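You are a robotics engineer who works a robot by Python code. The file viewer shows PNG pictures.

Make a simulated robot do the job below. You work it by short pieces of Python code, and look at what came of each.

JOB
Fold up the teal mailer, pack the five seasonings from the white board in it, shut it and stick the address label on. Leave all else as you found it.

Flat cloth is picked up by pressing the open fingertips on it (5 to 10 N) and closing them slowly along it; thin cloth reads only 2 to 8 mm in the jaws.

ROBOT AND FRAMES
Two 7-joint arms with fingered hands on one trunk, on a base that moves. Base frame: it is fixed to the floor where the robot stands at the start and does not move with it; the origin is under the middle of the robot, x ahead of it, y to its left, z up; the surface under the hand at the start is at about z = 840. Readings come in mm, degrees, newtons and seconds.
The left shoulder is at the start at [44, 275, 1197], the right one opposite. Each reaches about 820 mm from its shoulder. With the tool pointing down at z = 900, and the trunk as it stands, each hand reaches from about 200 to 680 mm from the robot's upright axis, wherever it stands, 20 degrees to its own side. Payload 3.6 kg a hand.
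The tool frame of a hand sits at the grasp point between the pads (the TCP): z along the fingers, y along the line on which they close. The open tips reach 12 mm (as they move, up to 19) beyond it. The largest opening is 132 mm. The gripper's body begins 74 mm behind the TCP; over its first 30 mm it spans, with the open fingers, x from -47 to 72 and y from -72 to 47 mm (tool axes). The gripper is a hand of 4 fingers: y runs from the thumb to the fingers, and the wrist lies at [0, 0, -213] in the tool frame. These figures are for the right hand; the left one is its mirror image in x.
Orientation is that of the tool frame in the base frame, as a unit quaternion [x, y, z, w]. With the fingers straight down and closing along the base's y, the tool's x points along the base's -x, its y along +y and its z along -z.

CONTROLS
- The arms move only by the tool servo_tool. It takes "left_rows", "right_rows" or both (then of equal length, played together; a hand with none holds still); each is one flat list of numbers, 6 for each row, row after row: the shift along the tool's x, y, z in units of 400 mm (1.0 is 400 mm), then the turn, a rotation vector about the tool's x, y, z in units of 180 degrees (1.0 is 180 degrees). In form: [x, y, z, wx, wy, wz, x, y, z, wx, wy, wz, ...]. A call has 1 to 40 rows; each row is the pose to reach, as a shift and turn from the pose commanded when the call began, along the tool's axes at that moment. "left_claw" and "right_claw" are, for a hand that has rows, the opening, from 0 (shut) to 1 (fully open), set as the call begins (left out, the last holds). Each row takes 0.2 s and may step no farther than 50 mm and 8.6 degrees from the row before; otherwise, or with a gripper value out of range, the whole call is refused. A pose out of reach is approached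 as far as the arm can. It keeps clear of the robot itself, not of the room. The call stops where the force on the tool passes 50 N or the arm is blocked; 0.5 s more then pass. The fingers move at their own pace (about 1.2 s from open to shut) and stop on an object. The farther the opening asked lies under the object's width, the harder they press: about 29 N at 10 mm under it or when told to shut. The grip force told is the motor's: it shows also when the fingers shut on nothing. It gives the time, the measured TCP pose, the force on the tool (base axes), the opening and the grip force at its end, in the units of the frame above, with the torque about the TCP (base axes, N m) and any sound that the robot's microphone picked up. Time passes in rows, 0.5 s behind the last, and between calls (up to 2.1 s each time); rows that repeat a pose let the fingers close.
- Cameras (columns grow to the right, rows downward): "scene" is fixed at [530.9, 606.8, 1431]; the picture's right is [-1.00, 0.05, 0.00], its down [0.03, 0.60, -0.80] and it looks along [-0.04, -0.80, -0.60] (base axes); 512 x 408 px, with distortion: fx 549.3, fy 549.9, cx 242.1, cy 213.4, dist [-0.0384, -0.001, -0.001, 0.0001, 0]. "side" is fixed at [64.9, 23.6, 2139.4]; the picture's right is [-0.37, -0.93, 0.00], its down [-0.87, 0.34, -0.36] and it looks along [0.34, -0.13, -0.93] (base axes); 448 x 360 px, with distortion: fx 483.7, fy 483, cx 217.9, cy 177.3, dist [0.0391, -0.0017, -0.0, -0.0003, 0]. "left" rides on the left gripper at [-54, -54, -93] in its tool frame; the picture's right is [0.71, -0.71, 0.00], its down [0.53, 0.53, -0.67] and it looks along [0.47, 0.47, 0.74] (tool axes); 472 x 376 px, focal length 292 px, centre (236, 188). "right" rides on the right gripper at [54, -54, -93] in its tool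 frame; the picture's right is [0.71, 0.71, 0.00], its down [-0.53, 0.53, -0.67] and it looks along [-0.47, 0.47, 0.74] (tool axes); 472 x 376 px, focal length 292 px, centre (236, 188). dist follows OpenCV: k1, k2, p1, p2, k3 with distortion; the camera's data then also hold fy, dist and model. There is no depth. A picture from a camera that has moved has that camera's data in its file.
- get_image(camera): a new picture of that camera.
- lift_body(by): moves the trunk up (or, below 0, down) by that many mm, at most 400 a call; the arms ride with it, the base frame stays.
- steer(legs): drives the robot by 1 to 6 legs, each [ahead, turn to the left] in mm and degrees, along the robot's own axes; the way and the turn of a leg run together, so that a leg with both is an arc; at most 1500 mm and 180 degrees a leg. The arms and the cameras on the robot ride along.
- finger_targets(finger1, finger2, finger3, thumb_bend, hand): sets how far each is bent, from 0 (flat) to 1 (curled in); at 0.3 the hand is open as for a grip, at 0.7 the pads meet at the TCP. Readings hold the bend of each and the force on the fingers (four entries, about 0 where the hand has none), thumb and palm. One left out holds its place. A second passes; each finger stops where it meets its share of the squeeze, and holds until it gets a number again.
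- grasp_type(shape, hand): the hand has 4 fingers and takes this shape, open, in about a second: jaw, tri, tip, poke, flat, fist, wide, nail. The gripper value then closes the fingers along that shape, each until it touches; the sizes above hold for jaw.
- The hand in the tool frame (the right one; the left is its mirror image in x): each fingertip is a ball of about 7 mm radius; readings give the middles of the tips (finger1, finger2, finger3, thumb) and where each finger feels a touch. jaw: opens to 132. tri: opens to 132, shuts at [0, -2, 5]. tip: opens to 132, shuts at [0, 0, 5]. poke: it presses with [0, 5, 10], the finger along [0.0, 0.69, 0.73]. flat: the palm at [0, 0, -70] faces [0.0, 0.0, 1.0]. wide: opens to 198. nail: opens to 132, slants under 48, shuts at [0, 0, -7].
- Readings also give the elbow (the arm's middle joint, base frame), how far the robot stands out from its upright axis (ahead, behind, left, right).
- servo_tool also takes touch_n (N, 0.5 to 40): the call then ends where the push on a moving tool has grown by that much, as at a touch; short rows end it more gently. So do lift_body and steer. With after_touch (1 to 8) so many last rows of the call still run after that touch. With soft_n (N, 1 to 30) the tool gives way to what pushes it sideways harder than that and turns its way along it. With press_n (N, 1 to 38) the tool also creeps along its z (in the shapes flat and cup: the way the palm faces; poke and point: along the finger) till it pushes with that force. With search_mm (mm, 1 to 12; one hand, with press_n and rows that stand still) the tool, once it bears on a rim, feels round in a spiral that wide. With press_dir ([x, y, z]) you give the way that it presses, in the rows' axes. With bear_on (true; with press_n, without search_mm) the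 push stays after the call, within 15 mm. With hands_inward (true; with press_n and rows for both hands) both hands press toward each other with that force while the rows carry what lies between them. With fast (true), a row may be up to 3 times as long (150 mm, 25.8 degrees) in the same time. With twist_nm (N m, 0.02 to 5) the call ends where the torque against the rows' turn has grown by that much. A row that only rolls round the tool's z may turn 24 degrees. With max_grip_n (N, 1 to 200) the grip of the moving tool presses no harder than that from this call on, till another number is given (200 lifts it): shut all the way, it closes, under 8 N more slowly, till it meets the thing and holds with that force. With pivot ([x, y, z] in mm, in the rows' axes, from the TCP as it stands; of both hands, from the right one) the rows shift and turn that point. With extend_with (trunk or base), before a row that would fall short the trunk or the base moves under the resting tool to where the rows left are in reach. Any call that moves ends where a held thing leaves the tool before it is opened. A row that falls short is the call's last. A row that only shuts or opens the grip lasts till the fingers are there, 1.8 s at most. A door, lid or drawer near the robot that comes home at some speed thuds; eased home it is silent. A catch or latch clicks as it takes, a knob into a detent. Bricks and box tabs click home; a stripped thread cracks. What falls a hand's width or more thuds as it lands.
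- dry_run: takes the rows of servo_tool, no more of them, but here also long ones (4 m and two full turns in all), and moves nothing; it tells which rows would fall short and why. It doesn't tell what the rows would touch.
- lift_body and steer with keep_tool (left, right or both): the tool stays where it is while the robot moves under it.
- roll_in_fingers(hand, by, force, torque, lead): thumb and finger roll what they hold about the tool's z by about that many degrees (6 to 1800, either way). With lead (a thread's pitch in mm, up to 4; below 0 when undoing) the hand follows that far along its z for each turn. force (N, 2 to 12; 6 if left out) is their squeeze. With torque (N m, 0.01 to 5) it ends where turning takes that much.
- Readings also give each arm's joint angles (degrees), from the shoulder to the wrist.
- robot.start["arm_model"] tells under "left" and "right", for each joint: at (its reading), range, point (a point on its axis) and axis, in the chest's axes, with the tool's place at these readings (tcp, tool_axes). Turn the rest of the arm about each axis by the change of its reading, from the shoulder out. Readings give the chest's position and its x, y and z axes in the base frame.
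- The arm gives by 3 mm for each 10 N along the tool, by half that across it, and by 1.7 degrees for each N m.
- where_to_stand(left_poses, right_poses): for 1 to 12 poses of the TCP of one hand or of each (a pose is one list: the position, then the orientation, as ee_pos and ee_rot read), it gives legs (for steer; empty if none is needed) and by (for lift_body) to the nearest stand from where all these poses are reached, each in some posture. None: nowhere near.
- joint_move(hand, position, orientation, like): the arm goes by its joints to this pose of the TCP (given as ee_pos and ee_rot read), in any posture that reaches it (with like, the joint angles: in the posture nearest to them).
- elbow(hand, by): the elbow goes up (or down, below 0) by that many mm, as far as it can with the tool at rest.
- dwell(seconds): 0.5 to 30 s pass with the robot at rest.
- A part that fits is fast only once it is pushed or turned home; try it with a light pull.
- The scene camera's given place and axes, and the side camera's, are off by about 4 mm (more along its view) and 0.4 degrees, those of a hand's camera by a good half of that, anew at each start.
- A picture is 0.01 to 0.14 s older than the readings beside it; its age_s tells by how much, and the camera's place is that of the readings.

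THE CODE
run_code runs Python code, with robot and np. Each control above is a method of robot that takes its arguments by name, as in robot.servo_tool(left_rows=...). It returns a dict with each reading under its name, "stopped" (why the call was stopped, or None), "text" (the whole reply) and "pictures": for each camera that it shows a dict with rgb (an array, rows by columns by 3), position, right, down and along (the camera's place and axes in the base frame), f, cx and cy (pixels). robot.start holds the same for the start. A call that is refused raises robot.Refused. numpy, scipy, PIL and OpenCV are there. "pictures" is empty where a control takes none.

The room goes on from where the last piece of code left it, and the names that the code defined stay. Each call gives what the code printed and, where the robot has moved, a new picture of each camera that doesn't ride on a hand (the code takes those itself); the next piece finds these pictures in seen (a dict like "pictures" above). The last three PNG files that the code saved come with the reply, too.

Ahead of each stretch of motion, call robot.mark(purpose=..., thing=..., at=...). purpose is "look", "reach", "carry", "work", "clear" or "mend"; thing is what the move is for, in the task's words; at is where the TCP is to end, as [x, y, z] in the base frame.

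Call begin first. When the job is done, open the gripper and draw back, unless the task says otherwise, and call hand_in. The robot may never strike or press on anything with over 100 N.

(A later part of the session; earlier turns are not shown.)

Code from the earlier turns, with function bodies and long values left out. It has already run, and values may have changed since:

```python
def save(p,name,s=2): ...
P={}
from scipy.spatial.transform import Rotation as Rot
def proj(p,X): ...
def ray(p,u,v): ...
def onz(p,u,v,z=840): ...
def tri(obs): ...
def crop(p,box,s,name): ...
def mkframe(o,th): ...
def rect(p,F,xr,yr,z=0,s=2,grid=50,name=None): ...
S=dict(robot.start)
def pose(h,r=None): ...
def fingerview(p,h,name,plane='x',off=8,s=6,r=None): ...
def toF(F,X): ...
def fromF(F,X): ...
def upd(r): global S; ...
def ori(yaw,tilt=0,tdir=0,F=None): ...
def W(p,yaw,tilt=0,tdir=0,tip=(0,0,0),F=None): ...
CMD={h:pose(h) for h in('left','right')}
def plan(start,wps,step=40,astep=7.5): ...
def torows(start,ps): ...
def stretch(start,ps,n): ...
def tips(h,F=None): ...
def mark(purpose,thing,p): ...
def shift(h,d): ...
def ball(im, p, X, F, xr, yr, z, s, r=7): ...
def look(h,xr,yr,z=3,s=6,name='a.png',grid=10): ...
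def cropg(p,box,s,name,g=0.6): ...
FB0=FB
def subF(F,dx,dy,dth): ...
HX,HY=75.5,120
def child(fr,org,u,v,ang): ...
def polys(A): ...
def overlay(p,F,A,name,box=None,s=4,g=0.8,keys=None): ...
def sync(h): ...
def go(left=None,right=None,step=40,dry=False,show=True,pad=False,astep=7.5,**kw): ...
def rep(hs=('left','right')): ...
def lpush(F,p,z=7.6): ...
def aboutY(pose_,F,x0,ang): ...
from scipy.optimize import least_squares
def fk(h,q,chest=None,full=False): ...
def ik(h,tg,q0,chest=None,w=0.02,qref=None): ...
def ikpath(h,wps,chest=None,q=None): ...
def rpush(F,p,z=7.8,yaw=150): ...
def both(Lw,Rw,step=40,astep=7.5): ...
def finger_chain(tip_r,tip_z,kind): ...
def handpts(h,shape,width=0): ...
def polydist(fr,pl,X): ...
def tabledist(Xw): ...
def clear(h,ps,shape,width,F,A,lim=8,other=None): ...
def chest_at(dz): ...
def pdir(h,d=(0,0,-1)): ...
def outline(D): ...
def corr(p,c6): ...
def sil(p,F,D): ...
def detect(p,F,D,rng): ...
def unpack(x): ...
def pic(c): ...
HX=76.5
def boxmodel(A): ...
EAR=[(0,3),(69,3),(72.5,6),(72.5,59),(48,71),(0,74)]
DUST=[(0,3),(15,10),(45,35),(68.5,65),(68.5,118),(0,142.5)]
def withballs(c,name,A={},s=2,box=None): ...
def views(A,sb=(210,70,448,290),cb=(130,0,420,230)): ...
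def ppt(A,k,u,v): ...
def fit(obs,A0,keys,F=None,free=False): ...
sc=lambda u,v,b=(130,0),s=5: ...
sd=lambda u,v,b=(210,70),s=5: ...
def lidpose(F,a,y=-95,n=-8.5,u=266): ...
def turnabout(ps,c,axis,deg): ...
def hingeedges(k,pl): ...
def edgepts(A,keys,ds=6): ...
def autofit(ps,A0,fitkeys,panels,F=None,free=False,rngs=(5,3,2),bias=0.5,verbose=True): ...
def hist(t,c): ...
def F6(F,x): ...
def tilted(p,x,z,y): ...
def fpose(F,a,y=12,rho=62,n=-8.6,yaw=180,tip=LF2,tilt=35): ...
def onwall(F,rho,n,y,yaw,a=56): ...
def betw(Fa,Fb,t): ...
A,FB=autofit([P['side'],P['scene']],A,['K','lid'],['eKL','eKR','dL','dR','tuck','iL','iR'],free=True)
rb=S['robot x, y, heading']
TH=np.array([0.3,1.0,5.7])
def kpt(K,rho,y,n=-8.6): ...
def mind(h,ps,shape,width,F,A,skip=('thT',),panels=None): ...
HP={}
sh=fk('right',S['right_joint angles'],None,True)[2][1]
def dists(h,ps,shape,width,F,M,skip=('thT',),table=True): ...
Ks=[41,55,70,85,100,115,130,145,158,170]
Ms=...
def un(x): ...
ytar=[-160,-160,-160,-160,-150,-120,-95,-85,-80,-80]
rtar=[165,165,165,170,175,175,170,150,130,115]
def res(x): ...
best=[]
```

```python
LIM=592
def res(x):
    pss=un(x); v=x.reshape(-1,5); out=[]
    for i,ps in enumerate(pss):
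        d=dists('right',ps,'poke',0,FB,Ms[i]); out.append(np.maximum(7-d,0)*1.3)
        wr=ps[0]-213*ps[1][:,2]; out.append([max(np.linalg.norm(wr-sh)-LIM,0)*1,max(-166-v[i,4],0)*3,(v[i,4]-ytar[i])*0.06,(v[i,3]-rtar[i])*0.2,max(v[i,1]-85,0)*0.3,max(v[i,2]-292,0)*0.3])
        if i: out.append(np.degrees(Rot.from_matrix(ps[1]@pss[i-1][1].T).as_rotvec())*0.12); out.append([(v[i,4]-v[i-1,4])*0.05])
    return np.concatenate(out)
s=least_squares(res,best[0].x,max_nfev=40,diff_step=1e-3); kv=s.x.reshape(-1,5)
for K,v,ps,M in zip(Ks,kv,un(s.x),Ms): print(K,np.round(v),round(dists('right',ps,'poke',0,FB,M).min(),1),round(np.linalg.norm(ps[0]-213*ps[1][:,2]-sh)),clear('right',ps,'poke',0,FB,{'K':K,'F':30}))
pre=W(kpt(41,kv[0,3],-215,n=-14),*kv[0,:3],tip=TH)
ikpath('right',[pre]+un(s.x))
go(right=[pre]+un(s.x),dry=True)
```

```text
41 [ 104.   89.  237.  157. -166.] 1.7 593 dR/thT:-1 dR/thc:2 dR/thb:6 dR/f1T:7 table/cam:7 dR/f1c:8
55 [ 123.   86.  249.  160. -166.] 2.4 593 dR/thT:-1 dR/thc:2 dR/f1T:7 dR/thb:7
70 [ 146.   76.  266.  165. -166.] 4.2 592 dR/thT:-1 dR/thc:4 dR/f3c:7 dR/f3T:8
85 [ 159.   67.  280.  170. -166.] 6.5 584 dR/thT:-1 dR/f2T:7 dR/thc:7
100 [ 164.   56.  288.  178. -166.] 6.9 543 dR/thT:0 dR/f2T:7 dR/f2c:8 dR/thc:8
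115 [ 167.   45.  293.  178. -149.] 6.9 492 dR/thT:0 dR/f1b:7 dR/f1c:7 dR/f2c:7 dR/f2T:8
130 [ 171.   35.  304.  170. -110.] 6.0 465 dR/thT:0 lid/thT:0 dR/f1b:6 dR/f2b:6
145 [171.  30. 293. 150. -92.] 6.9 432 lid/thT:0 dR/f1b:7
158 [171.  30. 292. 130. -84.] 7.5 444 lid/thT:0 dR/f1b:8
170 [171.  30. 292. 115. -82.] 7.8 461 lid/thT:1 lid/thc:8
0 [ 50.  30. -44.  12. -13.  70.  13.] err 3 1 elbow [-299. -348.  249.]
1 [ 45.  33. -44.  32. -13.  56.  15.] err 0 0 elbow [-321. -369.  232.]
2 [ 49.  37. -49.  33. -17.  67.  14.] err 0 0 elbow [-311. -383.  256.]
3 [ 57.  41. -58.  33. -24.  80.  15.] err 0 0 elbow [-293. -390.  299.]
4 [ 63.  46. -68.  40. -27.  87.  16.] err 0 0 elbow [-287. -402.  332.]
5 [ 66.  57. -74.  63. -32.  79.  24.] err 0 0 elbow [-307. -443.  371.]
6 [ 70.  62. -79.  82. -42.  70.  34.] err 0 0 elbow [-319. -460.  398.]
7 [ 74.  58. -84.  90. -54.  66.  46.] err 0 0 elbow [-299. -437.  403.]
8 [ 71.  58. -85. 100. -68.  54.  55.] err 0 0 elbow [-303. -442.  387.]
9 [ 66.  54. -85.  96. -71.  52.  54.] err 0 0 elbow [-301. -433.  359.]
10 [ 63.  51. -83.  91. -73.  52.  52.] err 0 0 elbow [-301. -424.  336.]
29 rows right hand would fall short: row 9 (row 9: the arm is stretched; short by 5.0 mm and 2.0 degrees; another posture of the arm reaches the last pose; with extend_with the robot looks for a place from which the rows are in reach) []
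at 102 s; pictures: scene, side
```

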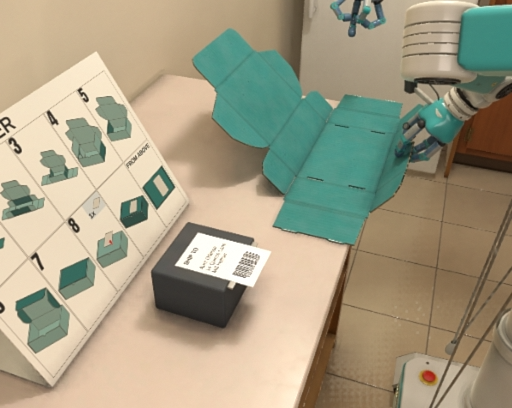

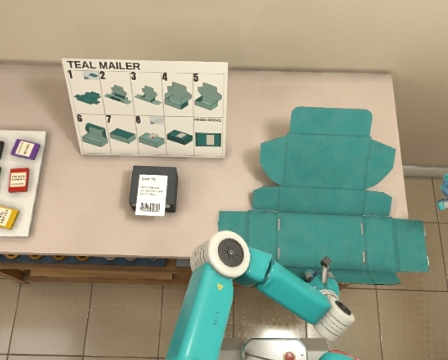

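```python
LIM=586
names,XH,radH=handpts('right','poke',0); big=np.array([n in('cam','body') for n in names])
rtar=[140,150,165,170,175,175,170,150,130,115]
def edge_y(rho):
    v=rho-77.5; return -110-np.interp(v,[3,10,35,65,118,142.5],[0,15,45,68.5,68.5,0])
def res(x):
    pss=un(x); v=x.reshape(-1,5); out=[]
    for i,ps in enumerate(pss):
        d=dists('right',ps,'poke',0,FB,Ms[i]); out.append(np.maximum(7-d,0)*1.3)
        out.append(np.maximum(22-(tabledist(XH[big]@ps[1].T+ps[0])-radH[big]),0))
        wr=ps[0]-213*ps[1][:,2]; out.append([max(np.linalg.norm(wr-sh)-LIM,0)*1,max(edge_y(v[i,3])+12.5-v[i,4],0)*3,(v[i,4]-ytar[i])*0.06,(v[i,3]-rtar[i])*(0.2 if i>1 else 0.05),max(v[i,1]-85,0)*0.3,max(v[i,2]-292,0)*0.3])
        if i: out.append(np.degrees(Rot.from_matrix(ps[1]@pss[i-1][1].T).as_rotvec())*0.12); out.append([(v[i,4]-v[i-1,4])*0.05])
    return np.concatenate(out)
x0=kv.copy(); x0[0]=[120,75,240,130,-156]; x0[1]=[130,75,250,140,-163]
s=least_squares(res,x0.ravel(),max_nfev=60,diff_step=1e-3); kv=s.x.reshape(-1,5)
for K,v,ps,M in zip(Ks,kv,un(s.x),Ms): print(K,np.round(v),round(dists('right',ps,'poke',0,FB,M).min(),1),round(np.linalg.norm(ps[0]-213*ps[1][:,2]-sh)),clear('right',ps,'poke',0,FB,{'K':K,'F':30}))
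karc=un(s.x)
```

```text
41 [ 114.   82.  240.  142. -166.] 1.1 587 dR/thT:-1 dR/thc:1 dR/thb:6
55 [ 125.   86.  248.  139. -163.] 2.2 587 dR/thT:-1 dR/thc:2 dR/f3b:7 dR/thb:7
70 [ 144.   76.  264.  165. -166.] 3.9 586 dR/thT:-1 dR/thc:4 dR/f3c:7 dR/f3T:8
85 [ 159.   67.  280.  170. -166.] 6.5 583 dR/thT:-1 dR/thc:6 dR/f2T:7
100 [ 164.   56.  288.  178. -166.] 6.9 543 dR/thT:0 dR/f2T:7 dR/f2c:8 dR/thc:8
115 [ 167.   45.  293.  178. -149.] 6.9 492 dR/thT:0 dR/f1b:7 dR/f1c:7 dR/f2c:7 dR/f2T:8
130 [ 171.   35.  304.  170. -110.] 6.0 465 dR/thT:0 lid/thT:0 dR/f1b:6 dR/f2b:6
145 [171.  30. 293. 150. -92.] 6.9 432 lid/thT:0 dR/f1b:7
158 [171.  30. 292. 130. -84.] 7.6 444 lid/thT:0 dR/f1b:8
170 [171.  30. 292. 115. -82.] 7.8 461 lid/thT:1 lid/thc:8
at 102 s; pictures: none, as the robot has not moved
```

```python
def back(ps,d): return (ps[0]-d*ps[1][:,2],ps[1])
k0=W(kpt(41,kv[0,3],kv[0,4],n=-13),*kv[0,:3],tip=TH)
kpre=back(k0,45)
LHold=W([10,243,19],135)
Lw=[back(CMD['left'],8)+(4,),back(CMD['left'],50),W([-90,130,112],135,20,180),W([-10,228,85],135,5,180),W([10,243,45],135),LHold+(14,)]
Rw=[kpre]
for p_ in plan(CMD['left'],Lw,25): print(np.round(toF(FB,p_[0])),clear('left',p_,'jaw',76,FB,A,10))
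for p_ in plan(CMD['right'],[kpre,k0],25): print(np.round(toF(FB,p_[0])),clear('right',p_,'poke',0,FB,A,10))
go(left=Lw,right=Rw,dry=True); go(right=[kpre,k0]+karc,dry=True)
for K in(90,130,170): print(clear('left',LHold,'jaw',76,FB,{'K':K,'F':30},15))
ikpath('left',Lw)
```

```text
[-111.   27.   54.] 
[-113.   27.   58.] 
[-125.   27.   75.] 
[-136.   27.   93.] 
[-127.   48.   96.] 
[-118.   68.  100.] 
[-109.   89.  104.] 
[-99. 109. 108.] 
[-90. 130. 112.] 
[-77. 146. 108.] 
[-63. 163. 103.] 
[-50. 179.  98.] 
[-37. 195.  94.] 
[-23. 212.  90.] 
[-10. 228.  85.] 
[  0. 236.  65.] 
[ 10. 243.  45.] 
[ 10. 243.  32.] 
[ 10. 243.  19.] iL/f1T:4 iL/f2T:4 iL/f3T:4 iL/thT:4 rL/f3T:5 rL/thT:5 table/f1T:7
[  81. -254.  164.] 
[  94. -247.  153.] 
[ 106. -241.  143.] 
[ 119. -235.  133.] 
[ 131. -229.  123.] 
[ 144. -223.  112.] 
[ 156. -217.  102.] 
[ 168. -210.   92.] 
[ 179. -191.   89.] dR/thT:1
[ 191. -172.   85.] dR/thT:3 dR/thc:5 dR/thb:9 eKR/f1a:10
15 rows every row is in reach []
29 rows every row is in reach []
iL/f1T:4 iL/f2T:4 iL/f3T:4 iL/thT:4 rL/f3T:5 rL/thT:5 table/f1T:7
iL/f1T:4 iL/f2T:4 iL/f3T:4 iL/thT:4 rL/f3T:5 rL/thT:5 table/f1T:7
iL/f1T:4 iL/f2T:4 iL/f3T:4 iL/thT:4 rL/f3T:5 rL/thT:5 table/f1T:7
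0 [  91.    4. -107.  106. -133.   80.   87.] err 0 0 elbow [-239.  217.  389.]
1 [ 100.    3. -106.  112. -126.   79.   93.] err 0 0 elbow [-244.  198.  435.]
2 [  96.   31. -104.  119. -118.   66.   70.] err 0 0 elbow [-225.  343.  461.]
3 [ 84.  44. -96.  99. -97.  64.  26.] err 0 0 elbow [-244.  429.  416.]
4 [ 78.  40. -94.  85. -93.  65.  14.] err 0 0 elbow [-243.  419.  380.]
5 [ 74.  38. -93.  83. -96.  64.  13.] err 0 0 elbow [-244.  415.  359.]
at 102 s; pictures: scene, side
```

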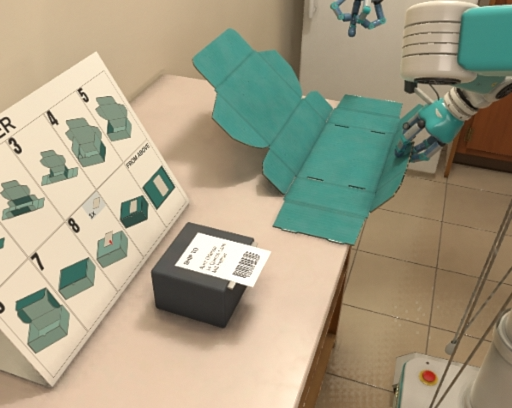

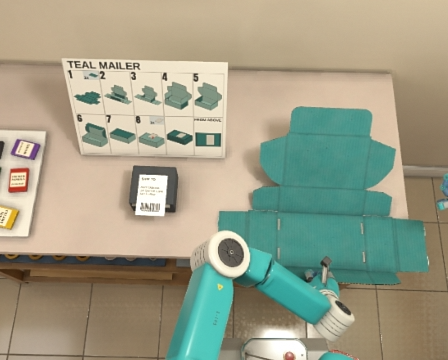

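```python
kpre=back(W(kpt(41,kv[0,3],kv[0,4],n=-21),*kv[0,:3],tip=TH),45)
for p_ in plan(kpre,[k0],8): print(np.round(toF(FB,p_[0])),clear('right',p_,'poke',0,FB,A,14))
mark('reach','teal mailer: hold the left flap, finger behind the lid',LHold[0])
r=go(left=Lw,right=[kpre],left_claw=76/132,max_grip_n=200)
r=go(left=[CMD['left']]*3,press_n=20,press_dir=pdir('left'),bear_on=True)
A,FB=autofit([pic('side'),pic('scene')],A,['K','lid'],['eKL','eKR','dL','dR','tuck','iR'],free=True)
pic('right'); withballs('right','c.png',A)
```

```text
[ 176. -204.   86.] 
[ 179. -198.   86.] dR/thT:8
[ 182. -191.   86.] dR/thT:3 dR/thc:12
[ 185. -185.   86.] dR/thT:0 dR/thc:7
[ 188. -178.   86.] dR/thT:1 dR/thc:4 eKR/f1a:11 dR/thb:12
[ 191. -172.   85.] dR/thT:3 dR/thc:5 dR/thb:9 eKR/f1a:10 dR/f2T:11 dR/f3T:11 dR/f3b:11
t 106.4 stopped None
left tcpB [ 11.2 243.7  16.3] F_B [1.2 1.  1.7] w 76.1 ff [0.1, 0.8, 0.7, 0.0, 0.1, 0.1] err [ 1.2  0.7 -2.7] roterr [-0.1 -0.1 -0.2]
   tips [[43.4, 276.0, 11.7], [-21.0, 275.2, 11.4], [-20.9, 212.2, 11.4], [43.4, 212.4, 12.2]] q [74.6, 37.8, -93.9, 82.2, -95.2, 63.4, 12.8]
right tcpB [ 170.8 -213.1   78.9] F_B [ 0.8 -0.2  0.4] w 0.0 ff [0.1, 0.0, 0.0, 0.0, 0.0, 0.0] err [-2.8 -2.6 -6.9] roterr [-0.8  0.8  0.4]
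   tips [[146.9, -232.7, 68.4], [145.7, -227.1, 94.6], [168.9, -239.6, 98.1], [173.7, -208.0, 77.4]] q [41.5, 39.2, -42.9, 37.7, -23.3, 58.1, 15.6]
  >> left_touch: [-, [-0.3, 44.7, 12.3], [46.1, 0.5, 12.8], -]
t 107.5 stopped None
left tcpB [ 11.3 242.7  14.8] F_B [-1.7  2.3 18.8] w 75.9 ff [6.8, 4.2, 7.6, 0.1, 0.1, 0.1] err [-0.3  0.3  5.6] roterr [0. 0. 0.]
   tips [[43.5, 274.9, 10.2], [-20.6, 274.6, 9.5], [-20.8, 211.2, 9.9], [43.5, 211.4, 10.6]] q [74.5, 37.4, -93.8, 81.4, -95.0, 63.6, 12.3]
  >> left_touch: [[-46.4, 0.1, 11.7], [0.0, 46.6, 12.1], [45.4, 0.1, 11.9], -]
{'K': 40.9, 'lid': 1.3} [-12.9  -0.3   1.2] [165, 81] rms 0.41
at 107 s; pictures: scene, side, c.png
```

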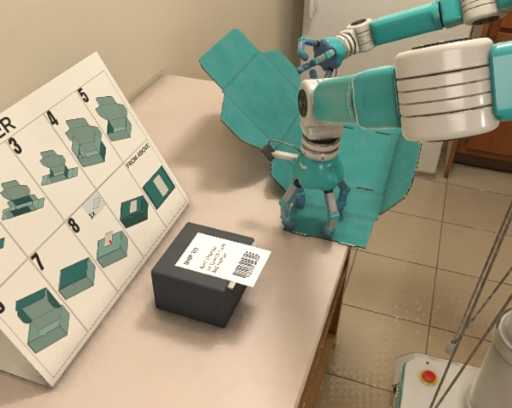

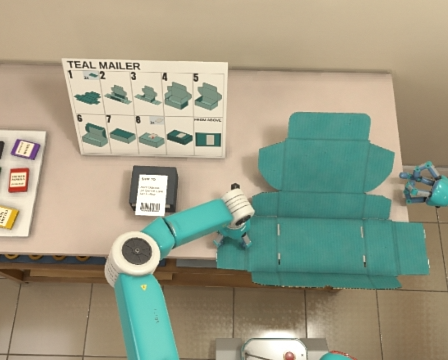

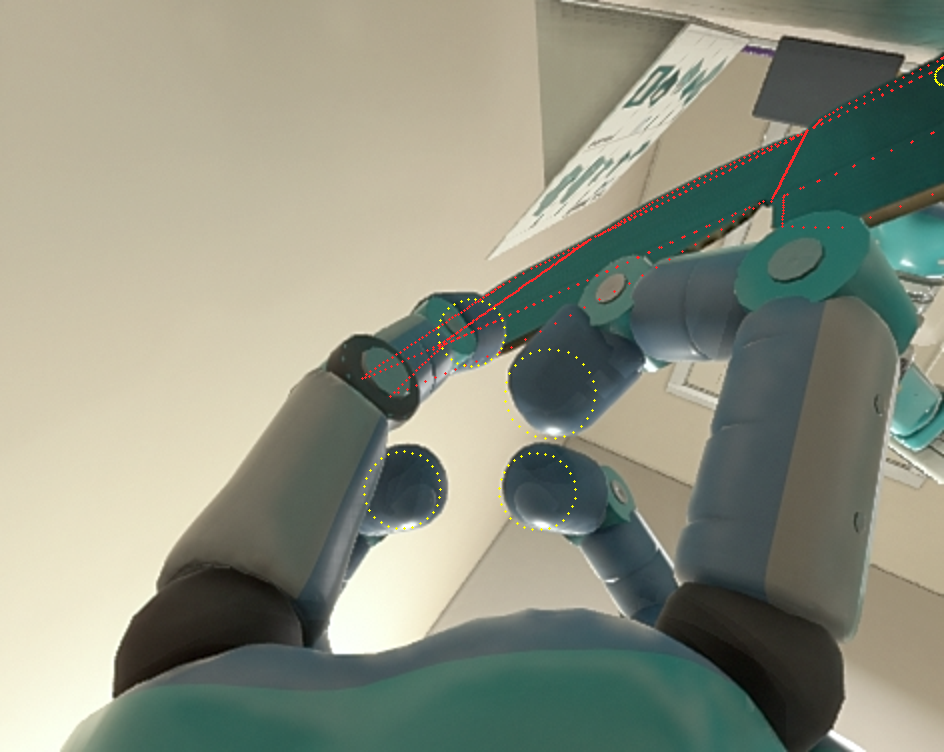

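```python
sync('right')
A,FB=autofit([P['side'],P['scene']],A,['K','lid'],['eKL','eKR','dL','dR','tuck','iR'],free=True,rngs=(3,2,2))
overlay(P['side'],FB,A,'a.png',(190,90,448,310),5)
print(tips('left'),tips('right'),S['chest position'])
for y in(-280,-100,100,300): print(toF(FB,fromF(FB0,[-167+0.052*y,y,0])))
karc=un(kv.ravel())
k0=W(kpt(41,kv[0,3],kv[0,4],n=-15),*kv[0,:3],tip=TH); k00=back(W(kpt(41,kv[0,3],kv[0,4],n=-22),*kv[0,:3],tip=TH),18)
for p_ in plan(CMD['right'],[k00,k0,karc[0]],6): print(np.round(toF(FB,p_[0])),clear('right',p_,'poke',0,FB,A,8))
go(right=[k00,k0]+karc,dry=True)
```

```text
{'K': 40.9, 'lid': 1.3} [-0.  0. -0.] [165, 81] rms 0.41
[[ 62.2 274.   10.2]
 [ -1.9 275.    9.5]
 [ -3.4 211.6   9.9]
 [ 60.8 210.4  10.6]] [[ 154.  -234.5   68.3]
 [ 152.9 -228.8   94.5]
 [ 175.9 -241.9   98. ]
 [ 181.3 -210.4   77.4]] [-142.3, -124.3, 1242.0]
[ -36.5 -241.7    0. ]
[-34.8 -61.5   0. ]
[-32.9 138.8   0. ]
[-31.1 339.    0. ]
[ 180. -210.   79.] 
[ 182. -204.   80.] 
[ 184. -199.   80.] 
[ 186. -193.   81.] 
[ 188. -187.   81.] dR/thT:7
[ 189. -182.   82.] dR/thT:6
[ 190. -177.   83.] dR/thT:6
[ 192. -172.   84.] dR/thT:7
[ 190. -172.   86.] dR/thT:3 dR/thc:5
[ 188. -172.   89.] dR/thT:0 dR/thc:2 dR/thb:7
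21 rows every row is in reach []
at 107 s; pictures: scene, side, a.png
```

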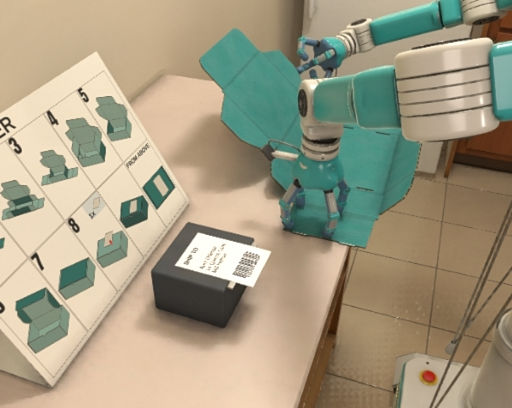

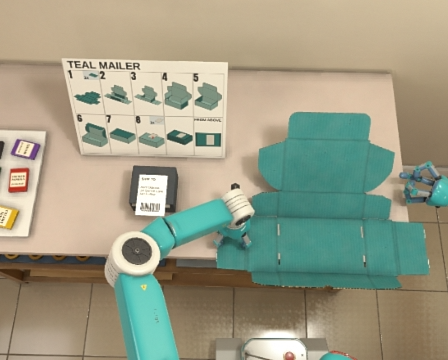

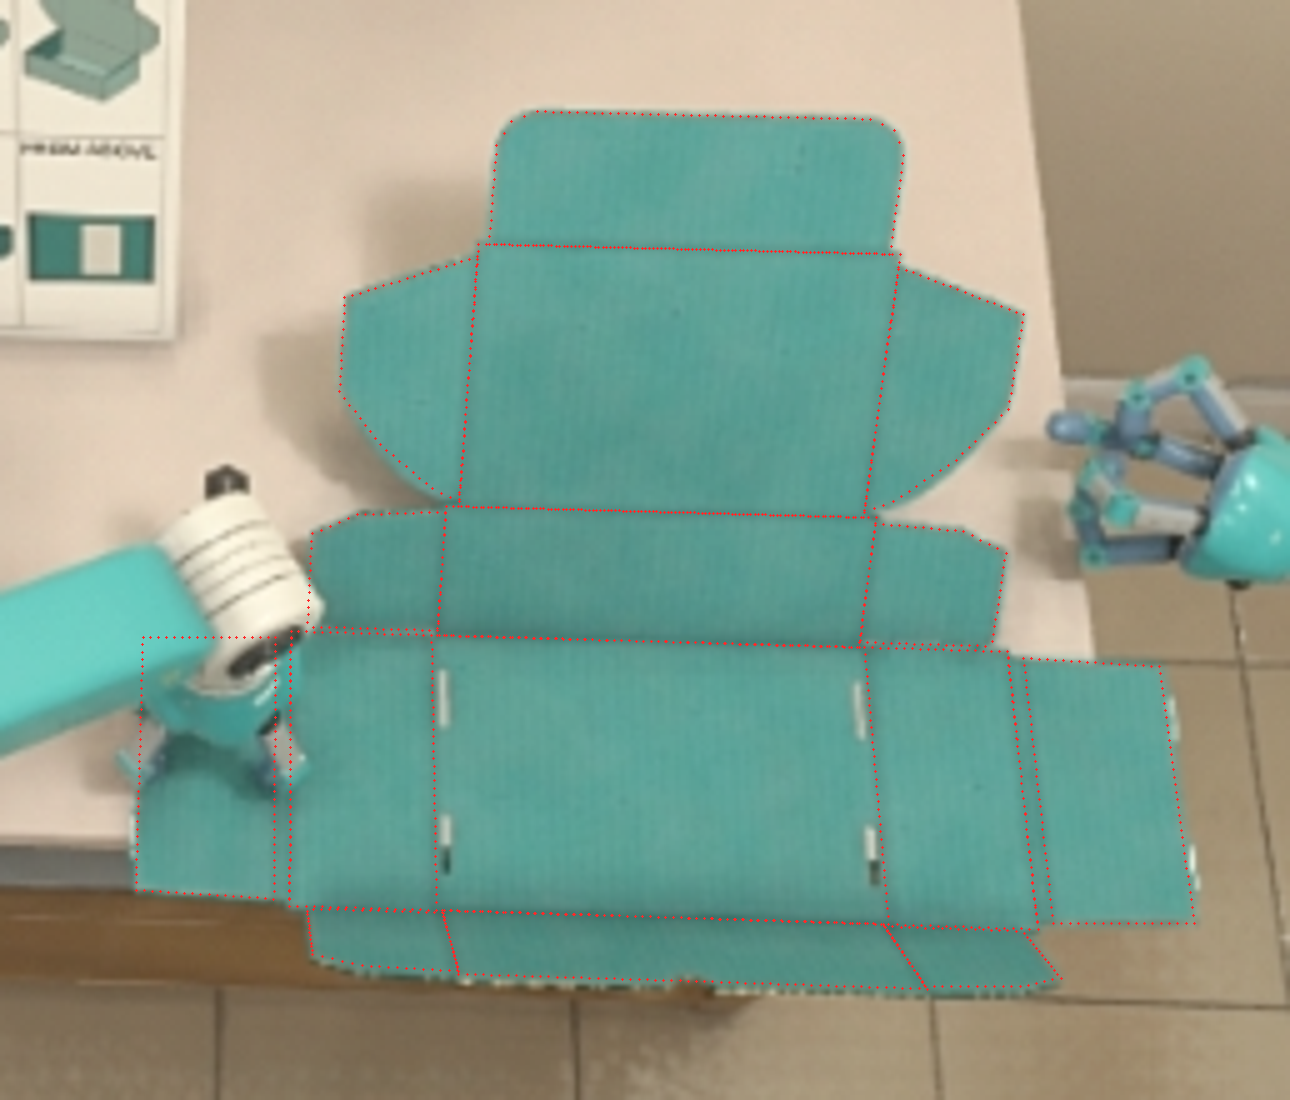

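```python
mark('work','teal mailer: fold the back wall up and over',karc[-1][0])
r=go(right=[k00+(20,),k0+(20,)]+karc[:7],step=24)
A['K']=128
A=autofit([pic('side'),pic('scene')],A,['K','lid'],['eKL','eKR','dL','dR','tuck'],rngs=(8,5,3,2))
overlay(P['side'],FB,A,'a.png',(190,130,448,350),4); overlay(P['scene'],FB,A,'b.png',(200,0,512,280),4)
```

```text
t 112.7 stopped None
right tcpB [ -22.2 -112.2  140.3] F_B [ 1.5 -0.3  0.7] w 0.0 ff [0.0, 0.0, 0.0, 0.1, 1.1, 0.1] err [ 1.2  0.1 -1.2] roterr [ 0.2 -0.4 -0.4]
   tips [[-18.2, -141.5, 154.3], [-31.2, -123.7, 169.6], [-9.2, -108.6, 170.2], [-24.2, -109.8, 136.8]] q [66.0, 57.2, -72.4, 92.6, -61.5, 71.3, 50.1]
  >> right_touch: [-, -, -, [4.7, 1.2, 12.7]]
{'K': 85.1, 'lid': 68.8} [] [2, 14] rms 1.13
at 113 s; pictures: scene, side, a.png, b.png
```

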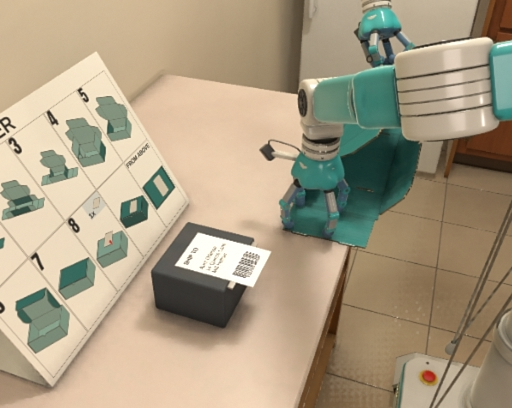

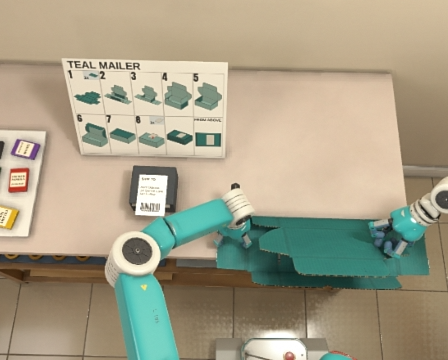

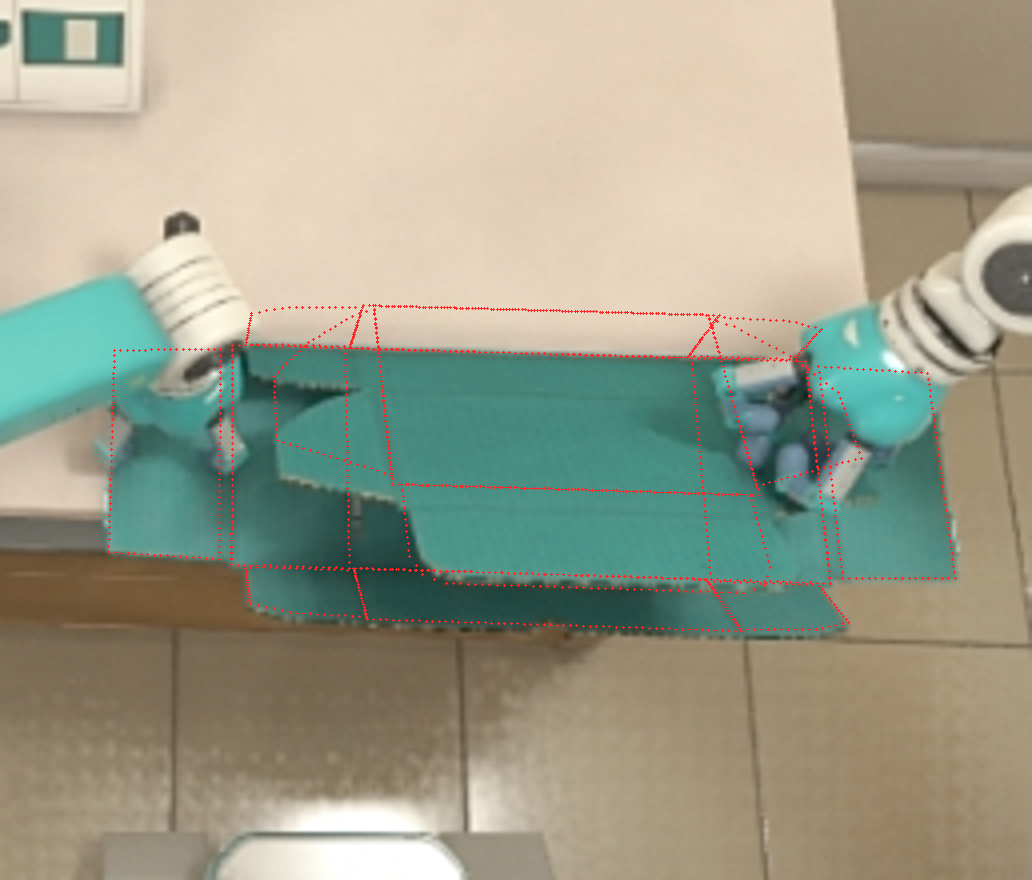

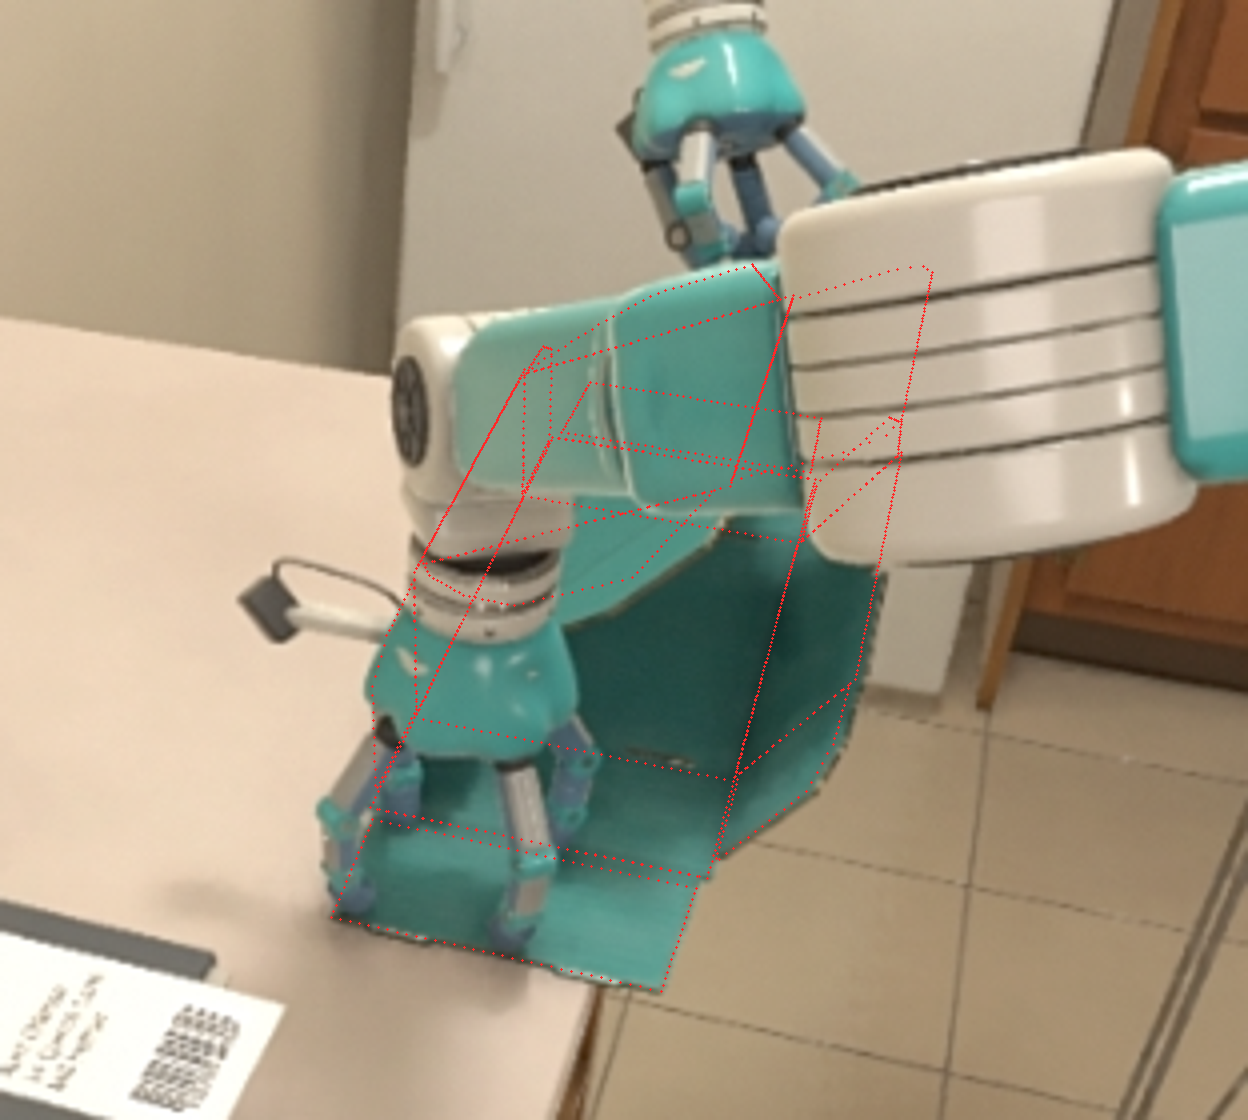

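```python
s4=lambda u,v:sd(u,v,(190,130),4)
A={'K':128,'F':54}
A=fit([(P['side'],'lid',0,110,s4(364,392)),(P['side'],'lid',149.5,104.5,s4(407,505)),(P['side'],'tuck',71.5,85,s4(447,579)),(P['side'],'dL',68.5,118,s4(281,478))],A,['K','lid','tuck'])
rep()
```

```text
{'K': 128.5, 'lid': 3.0, 'tuck': 4.5} [] res [ 2.1  0.2  0.7  0.3  3.5  0.4 -0.2 -0.4]
t 112.7 stopped None
left tcpB [ 29.7 242.1  15. ] F_B [-2.3  2.2 19.7] w 75.9 ff [6.1, 6.7, 7.5, 0.0, 0.0, 0.0] err [0.1 0.1 5.8] roterr [ 0.1  0.1 -0. ]
   tips [[62.6, 273.7, 10.4], [-1.6, 274.7, 9.8], [-3.1, 211.3, 10.1], [61.2, 210.1, 10.7]] q [74.5, 37.2, -93.8, 81.2, -95.0, 63.6, 12.2]
right tcpB [ -22.2 -112.2  140.3] F_B [ 1.5 -0.3  0.7] w 0.0 ff [0.0, 0.0, 0.0, 0.1, 1.1, 0.1] err [ 1.2  0.1 -1.2] roterr [ 0.2 -0.4 -0.4]
   tips [[-18.2, -141.5, 154.3], [-31.2, -123.7, 169.6], [-9.2, -108.6, 170.2], [-24.2, -109.8, 136.8]] q [66.0, 57.2, -72.4, 92.6, -61.5, 71.3, 50.1]
  >> left_touch: [[-46.1, 0.6, 13.2], [-0.2, 46.2, 12.7], [46.0, -0.1, 13.6], -]
  >> right_touch: [-, -, -, [4.7, 1.2, 12.7]]
at 113 s; pictures: none, as the robot has not moved
```

```python
r=go(right=karc[7:],step=18)
A={'K':169,'lid':0,'F':28}
pic('side');pic('scene');pic('right')
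overlay(P['side'],FB,A,'a.png',(190,150,448,360),4); overlay(P['scene'],FB,A,'b.png',(230,40,512,280),4); withballs('right','c.png',A)
```

```text
t 114.8 stopped None
right tcpB [-29.9 -83.7  49. ] F_B [-2.9 -4.6 31.1] w 0.0 ff [8.4, 0.0, 0.0, 0.0, 22.6, 0.0] err [ 0.4 -2.7  8.4] roterr [0. 0. 0.]
   tips [[-28.2, -113.6, 66.0], [-43.1, -94.0, 77.1], [-21.0, -79.5, 80.3], [-45.1, -84.8, 59.0]] q [60.1, 51.4, -77.8, 94.0, -76.6, 56.7, 54.0]
  >> right_touch: [[35.9, -0.7, -14.8], -, -, [3.8, 12.7, -2.0]]
at 115 s; pictures: scene, side, a.png, b.png, c.png
```

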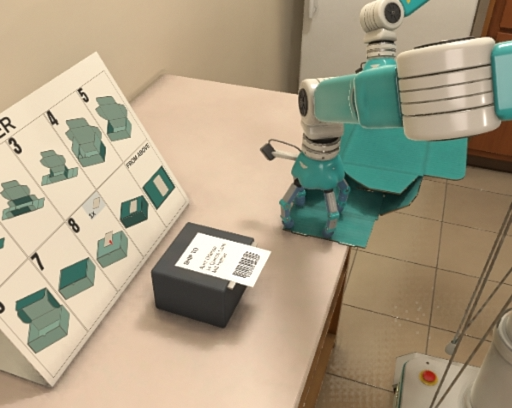

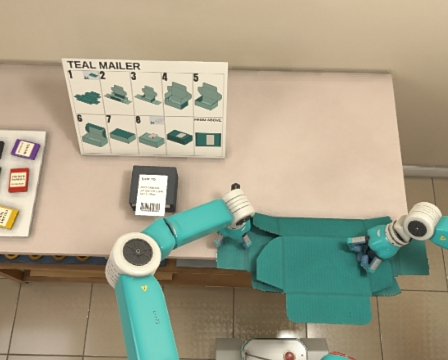

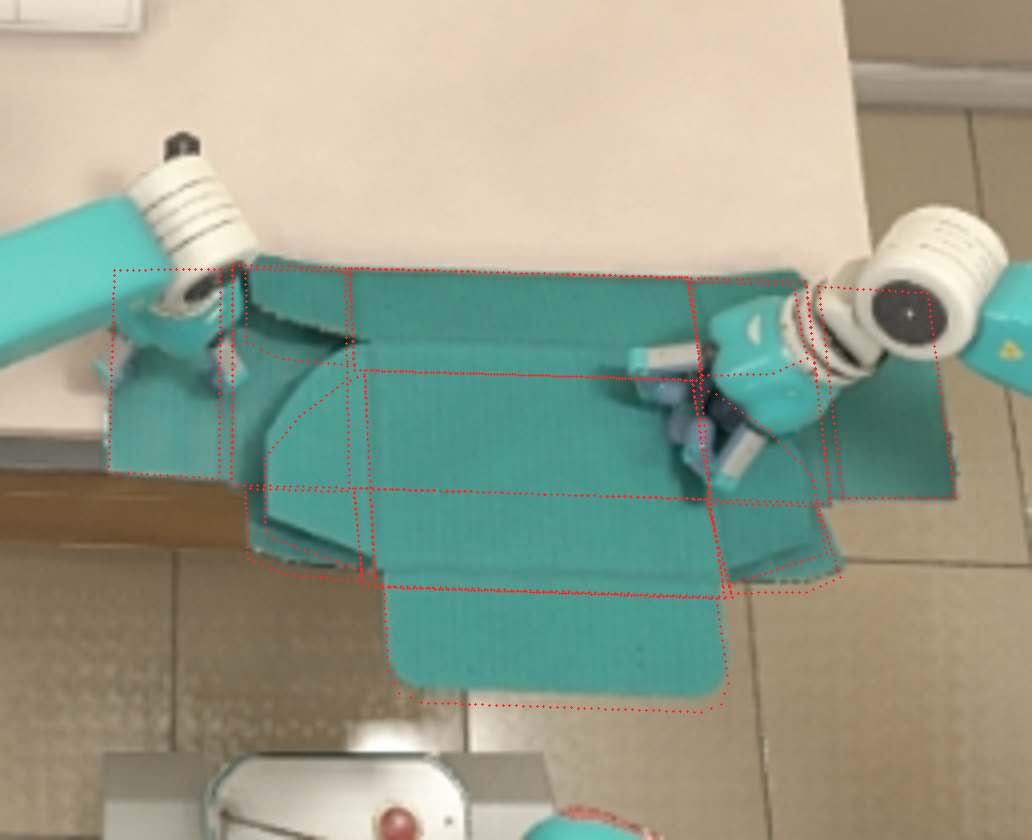

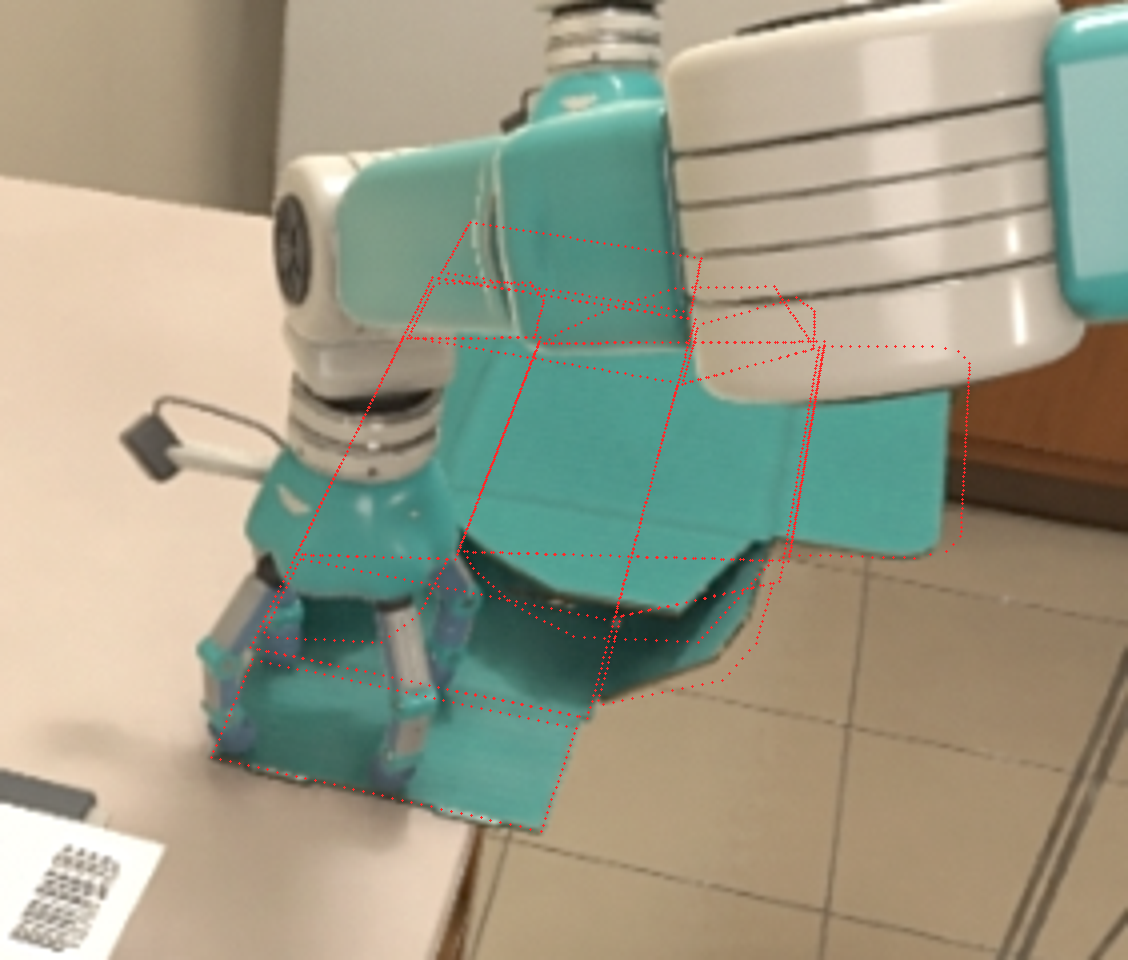

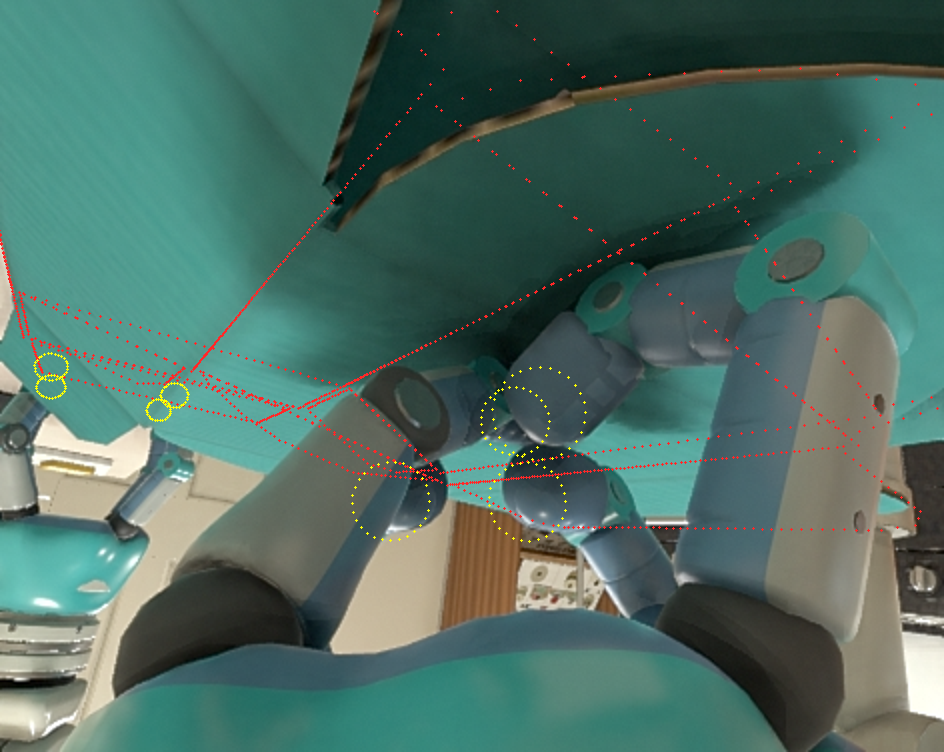

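```python
s4=lambda u,v:sd(u,v,(190,150),4); c4=lambda u,v:sc(u,v,(230,40),4)
A={'K':140,'lid':30,'F':45}
A=fit([(P['side'],'lid',0,110,s4(360,342)),(P['side'],'lid',149.5,104.5,s4(384,570)),(P['side'],'tuck',71.5,85,s4(420,687)),(P['side'],'dL',68.5,118,s4(270,517)),(P['scene'],'dL',68.5,118,c4(683,612)),(P['scene'],'dL',68.5,65,c4(565,595)),(P['scene'],'lid',149.5,104.5,c4(775,540)),(P['scene'],'eFL',72.5,59,c4(722,655))],A,['K','lid','tuck','dL','F'])
overlay(P['side'],FB,A,'a.png',(230,190,448,340),6); overlay(P['scene'],FB,A,'b.png',(270,100,490,260),6); cropg(P['right'],(0,0,472,376),3,'c.png',0.6)
print(S['right_wrist_torque'],S['left_contact_force'],S['left_finger forces'])
```

```text
{'K': 147.8, 'lid': 29.1, 'tuck': -7.7, 'dL': -2.5, 'F': 38.4} [] res [ 2.3  0.9  0.2  0.8  0.7  0.3 -0.5  0.4  0.1  0.1 -1.6 -0.4 -0.1 -0.1 -2.4  1.5]
[-0.21, 0.44, -0.05] [1.3, 1.1, 20.0] [4.7, 8.7, 5.9, 0.1, 0.0, 0.0]
at 115 s; pictures: a.png, b.png, c.png
```

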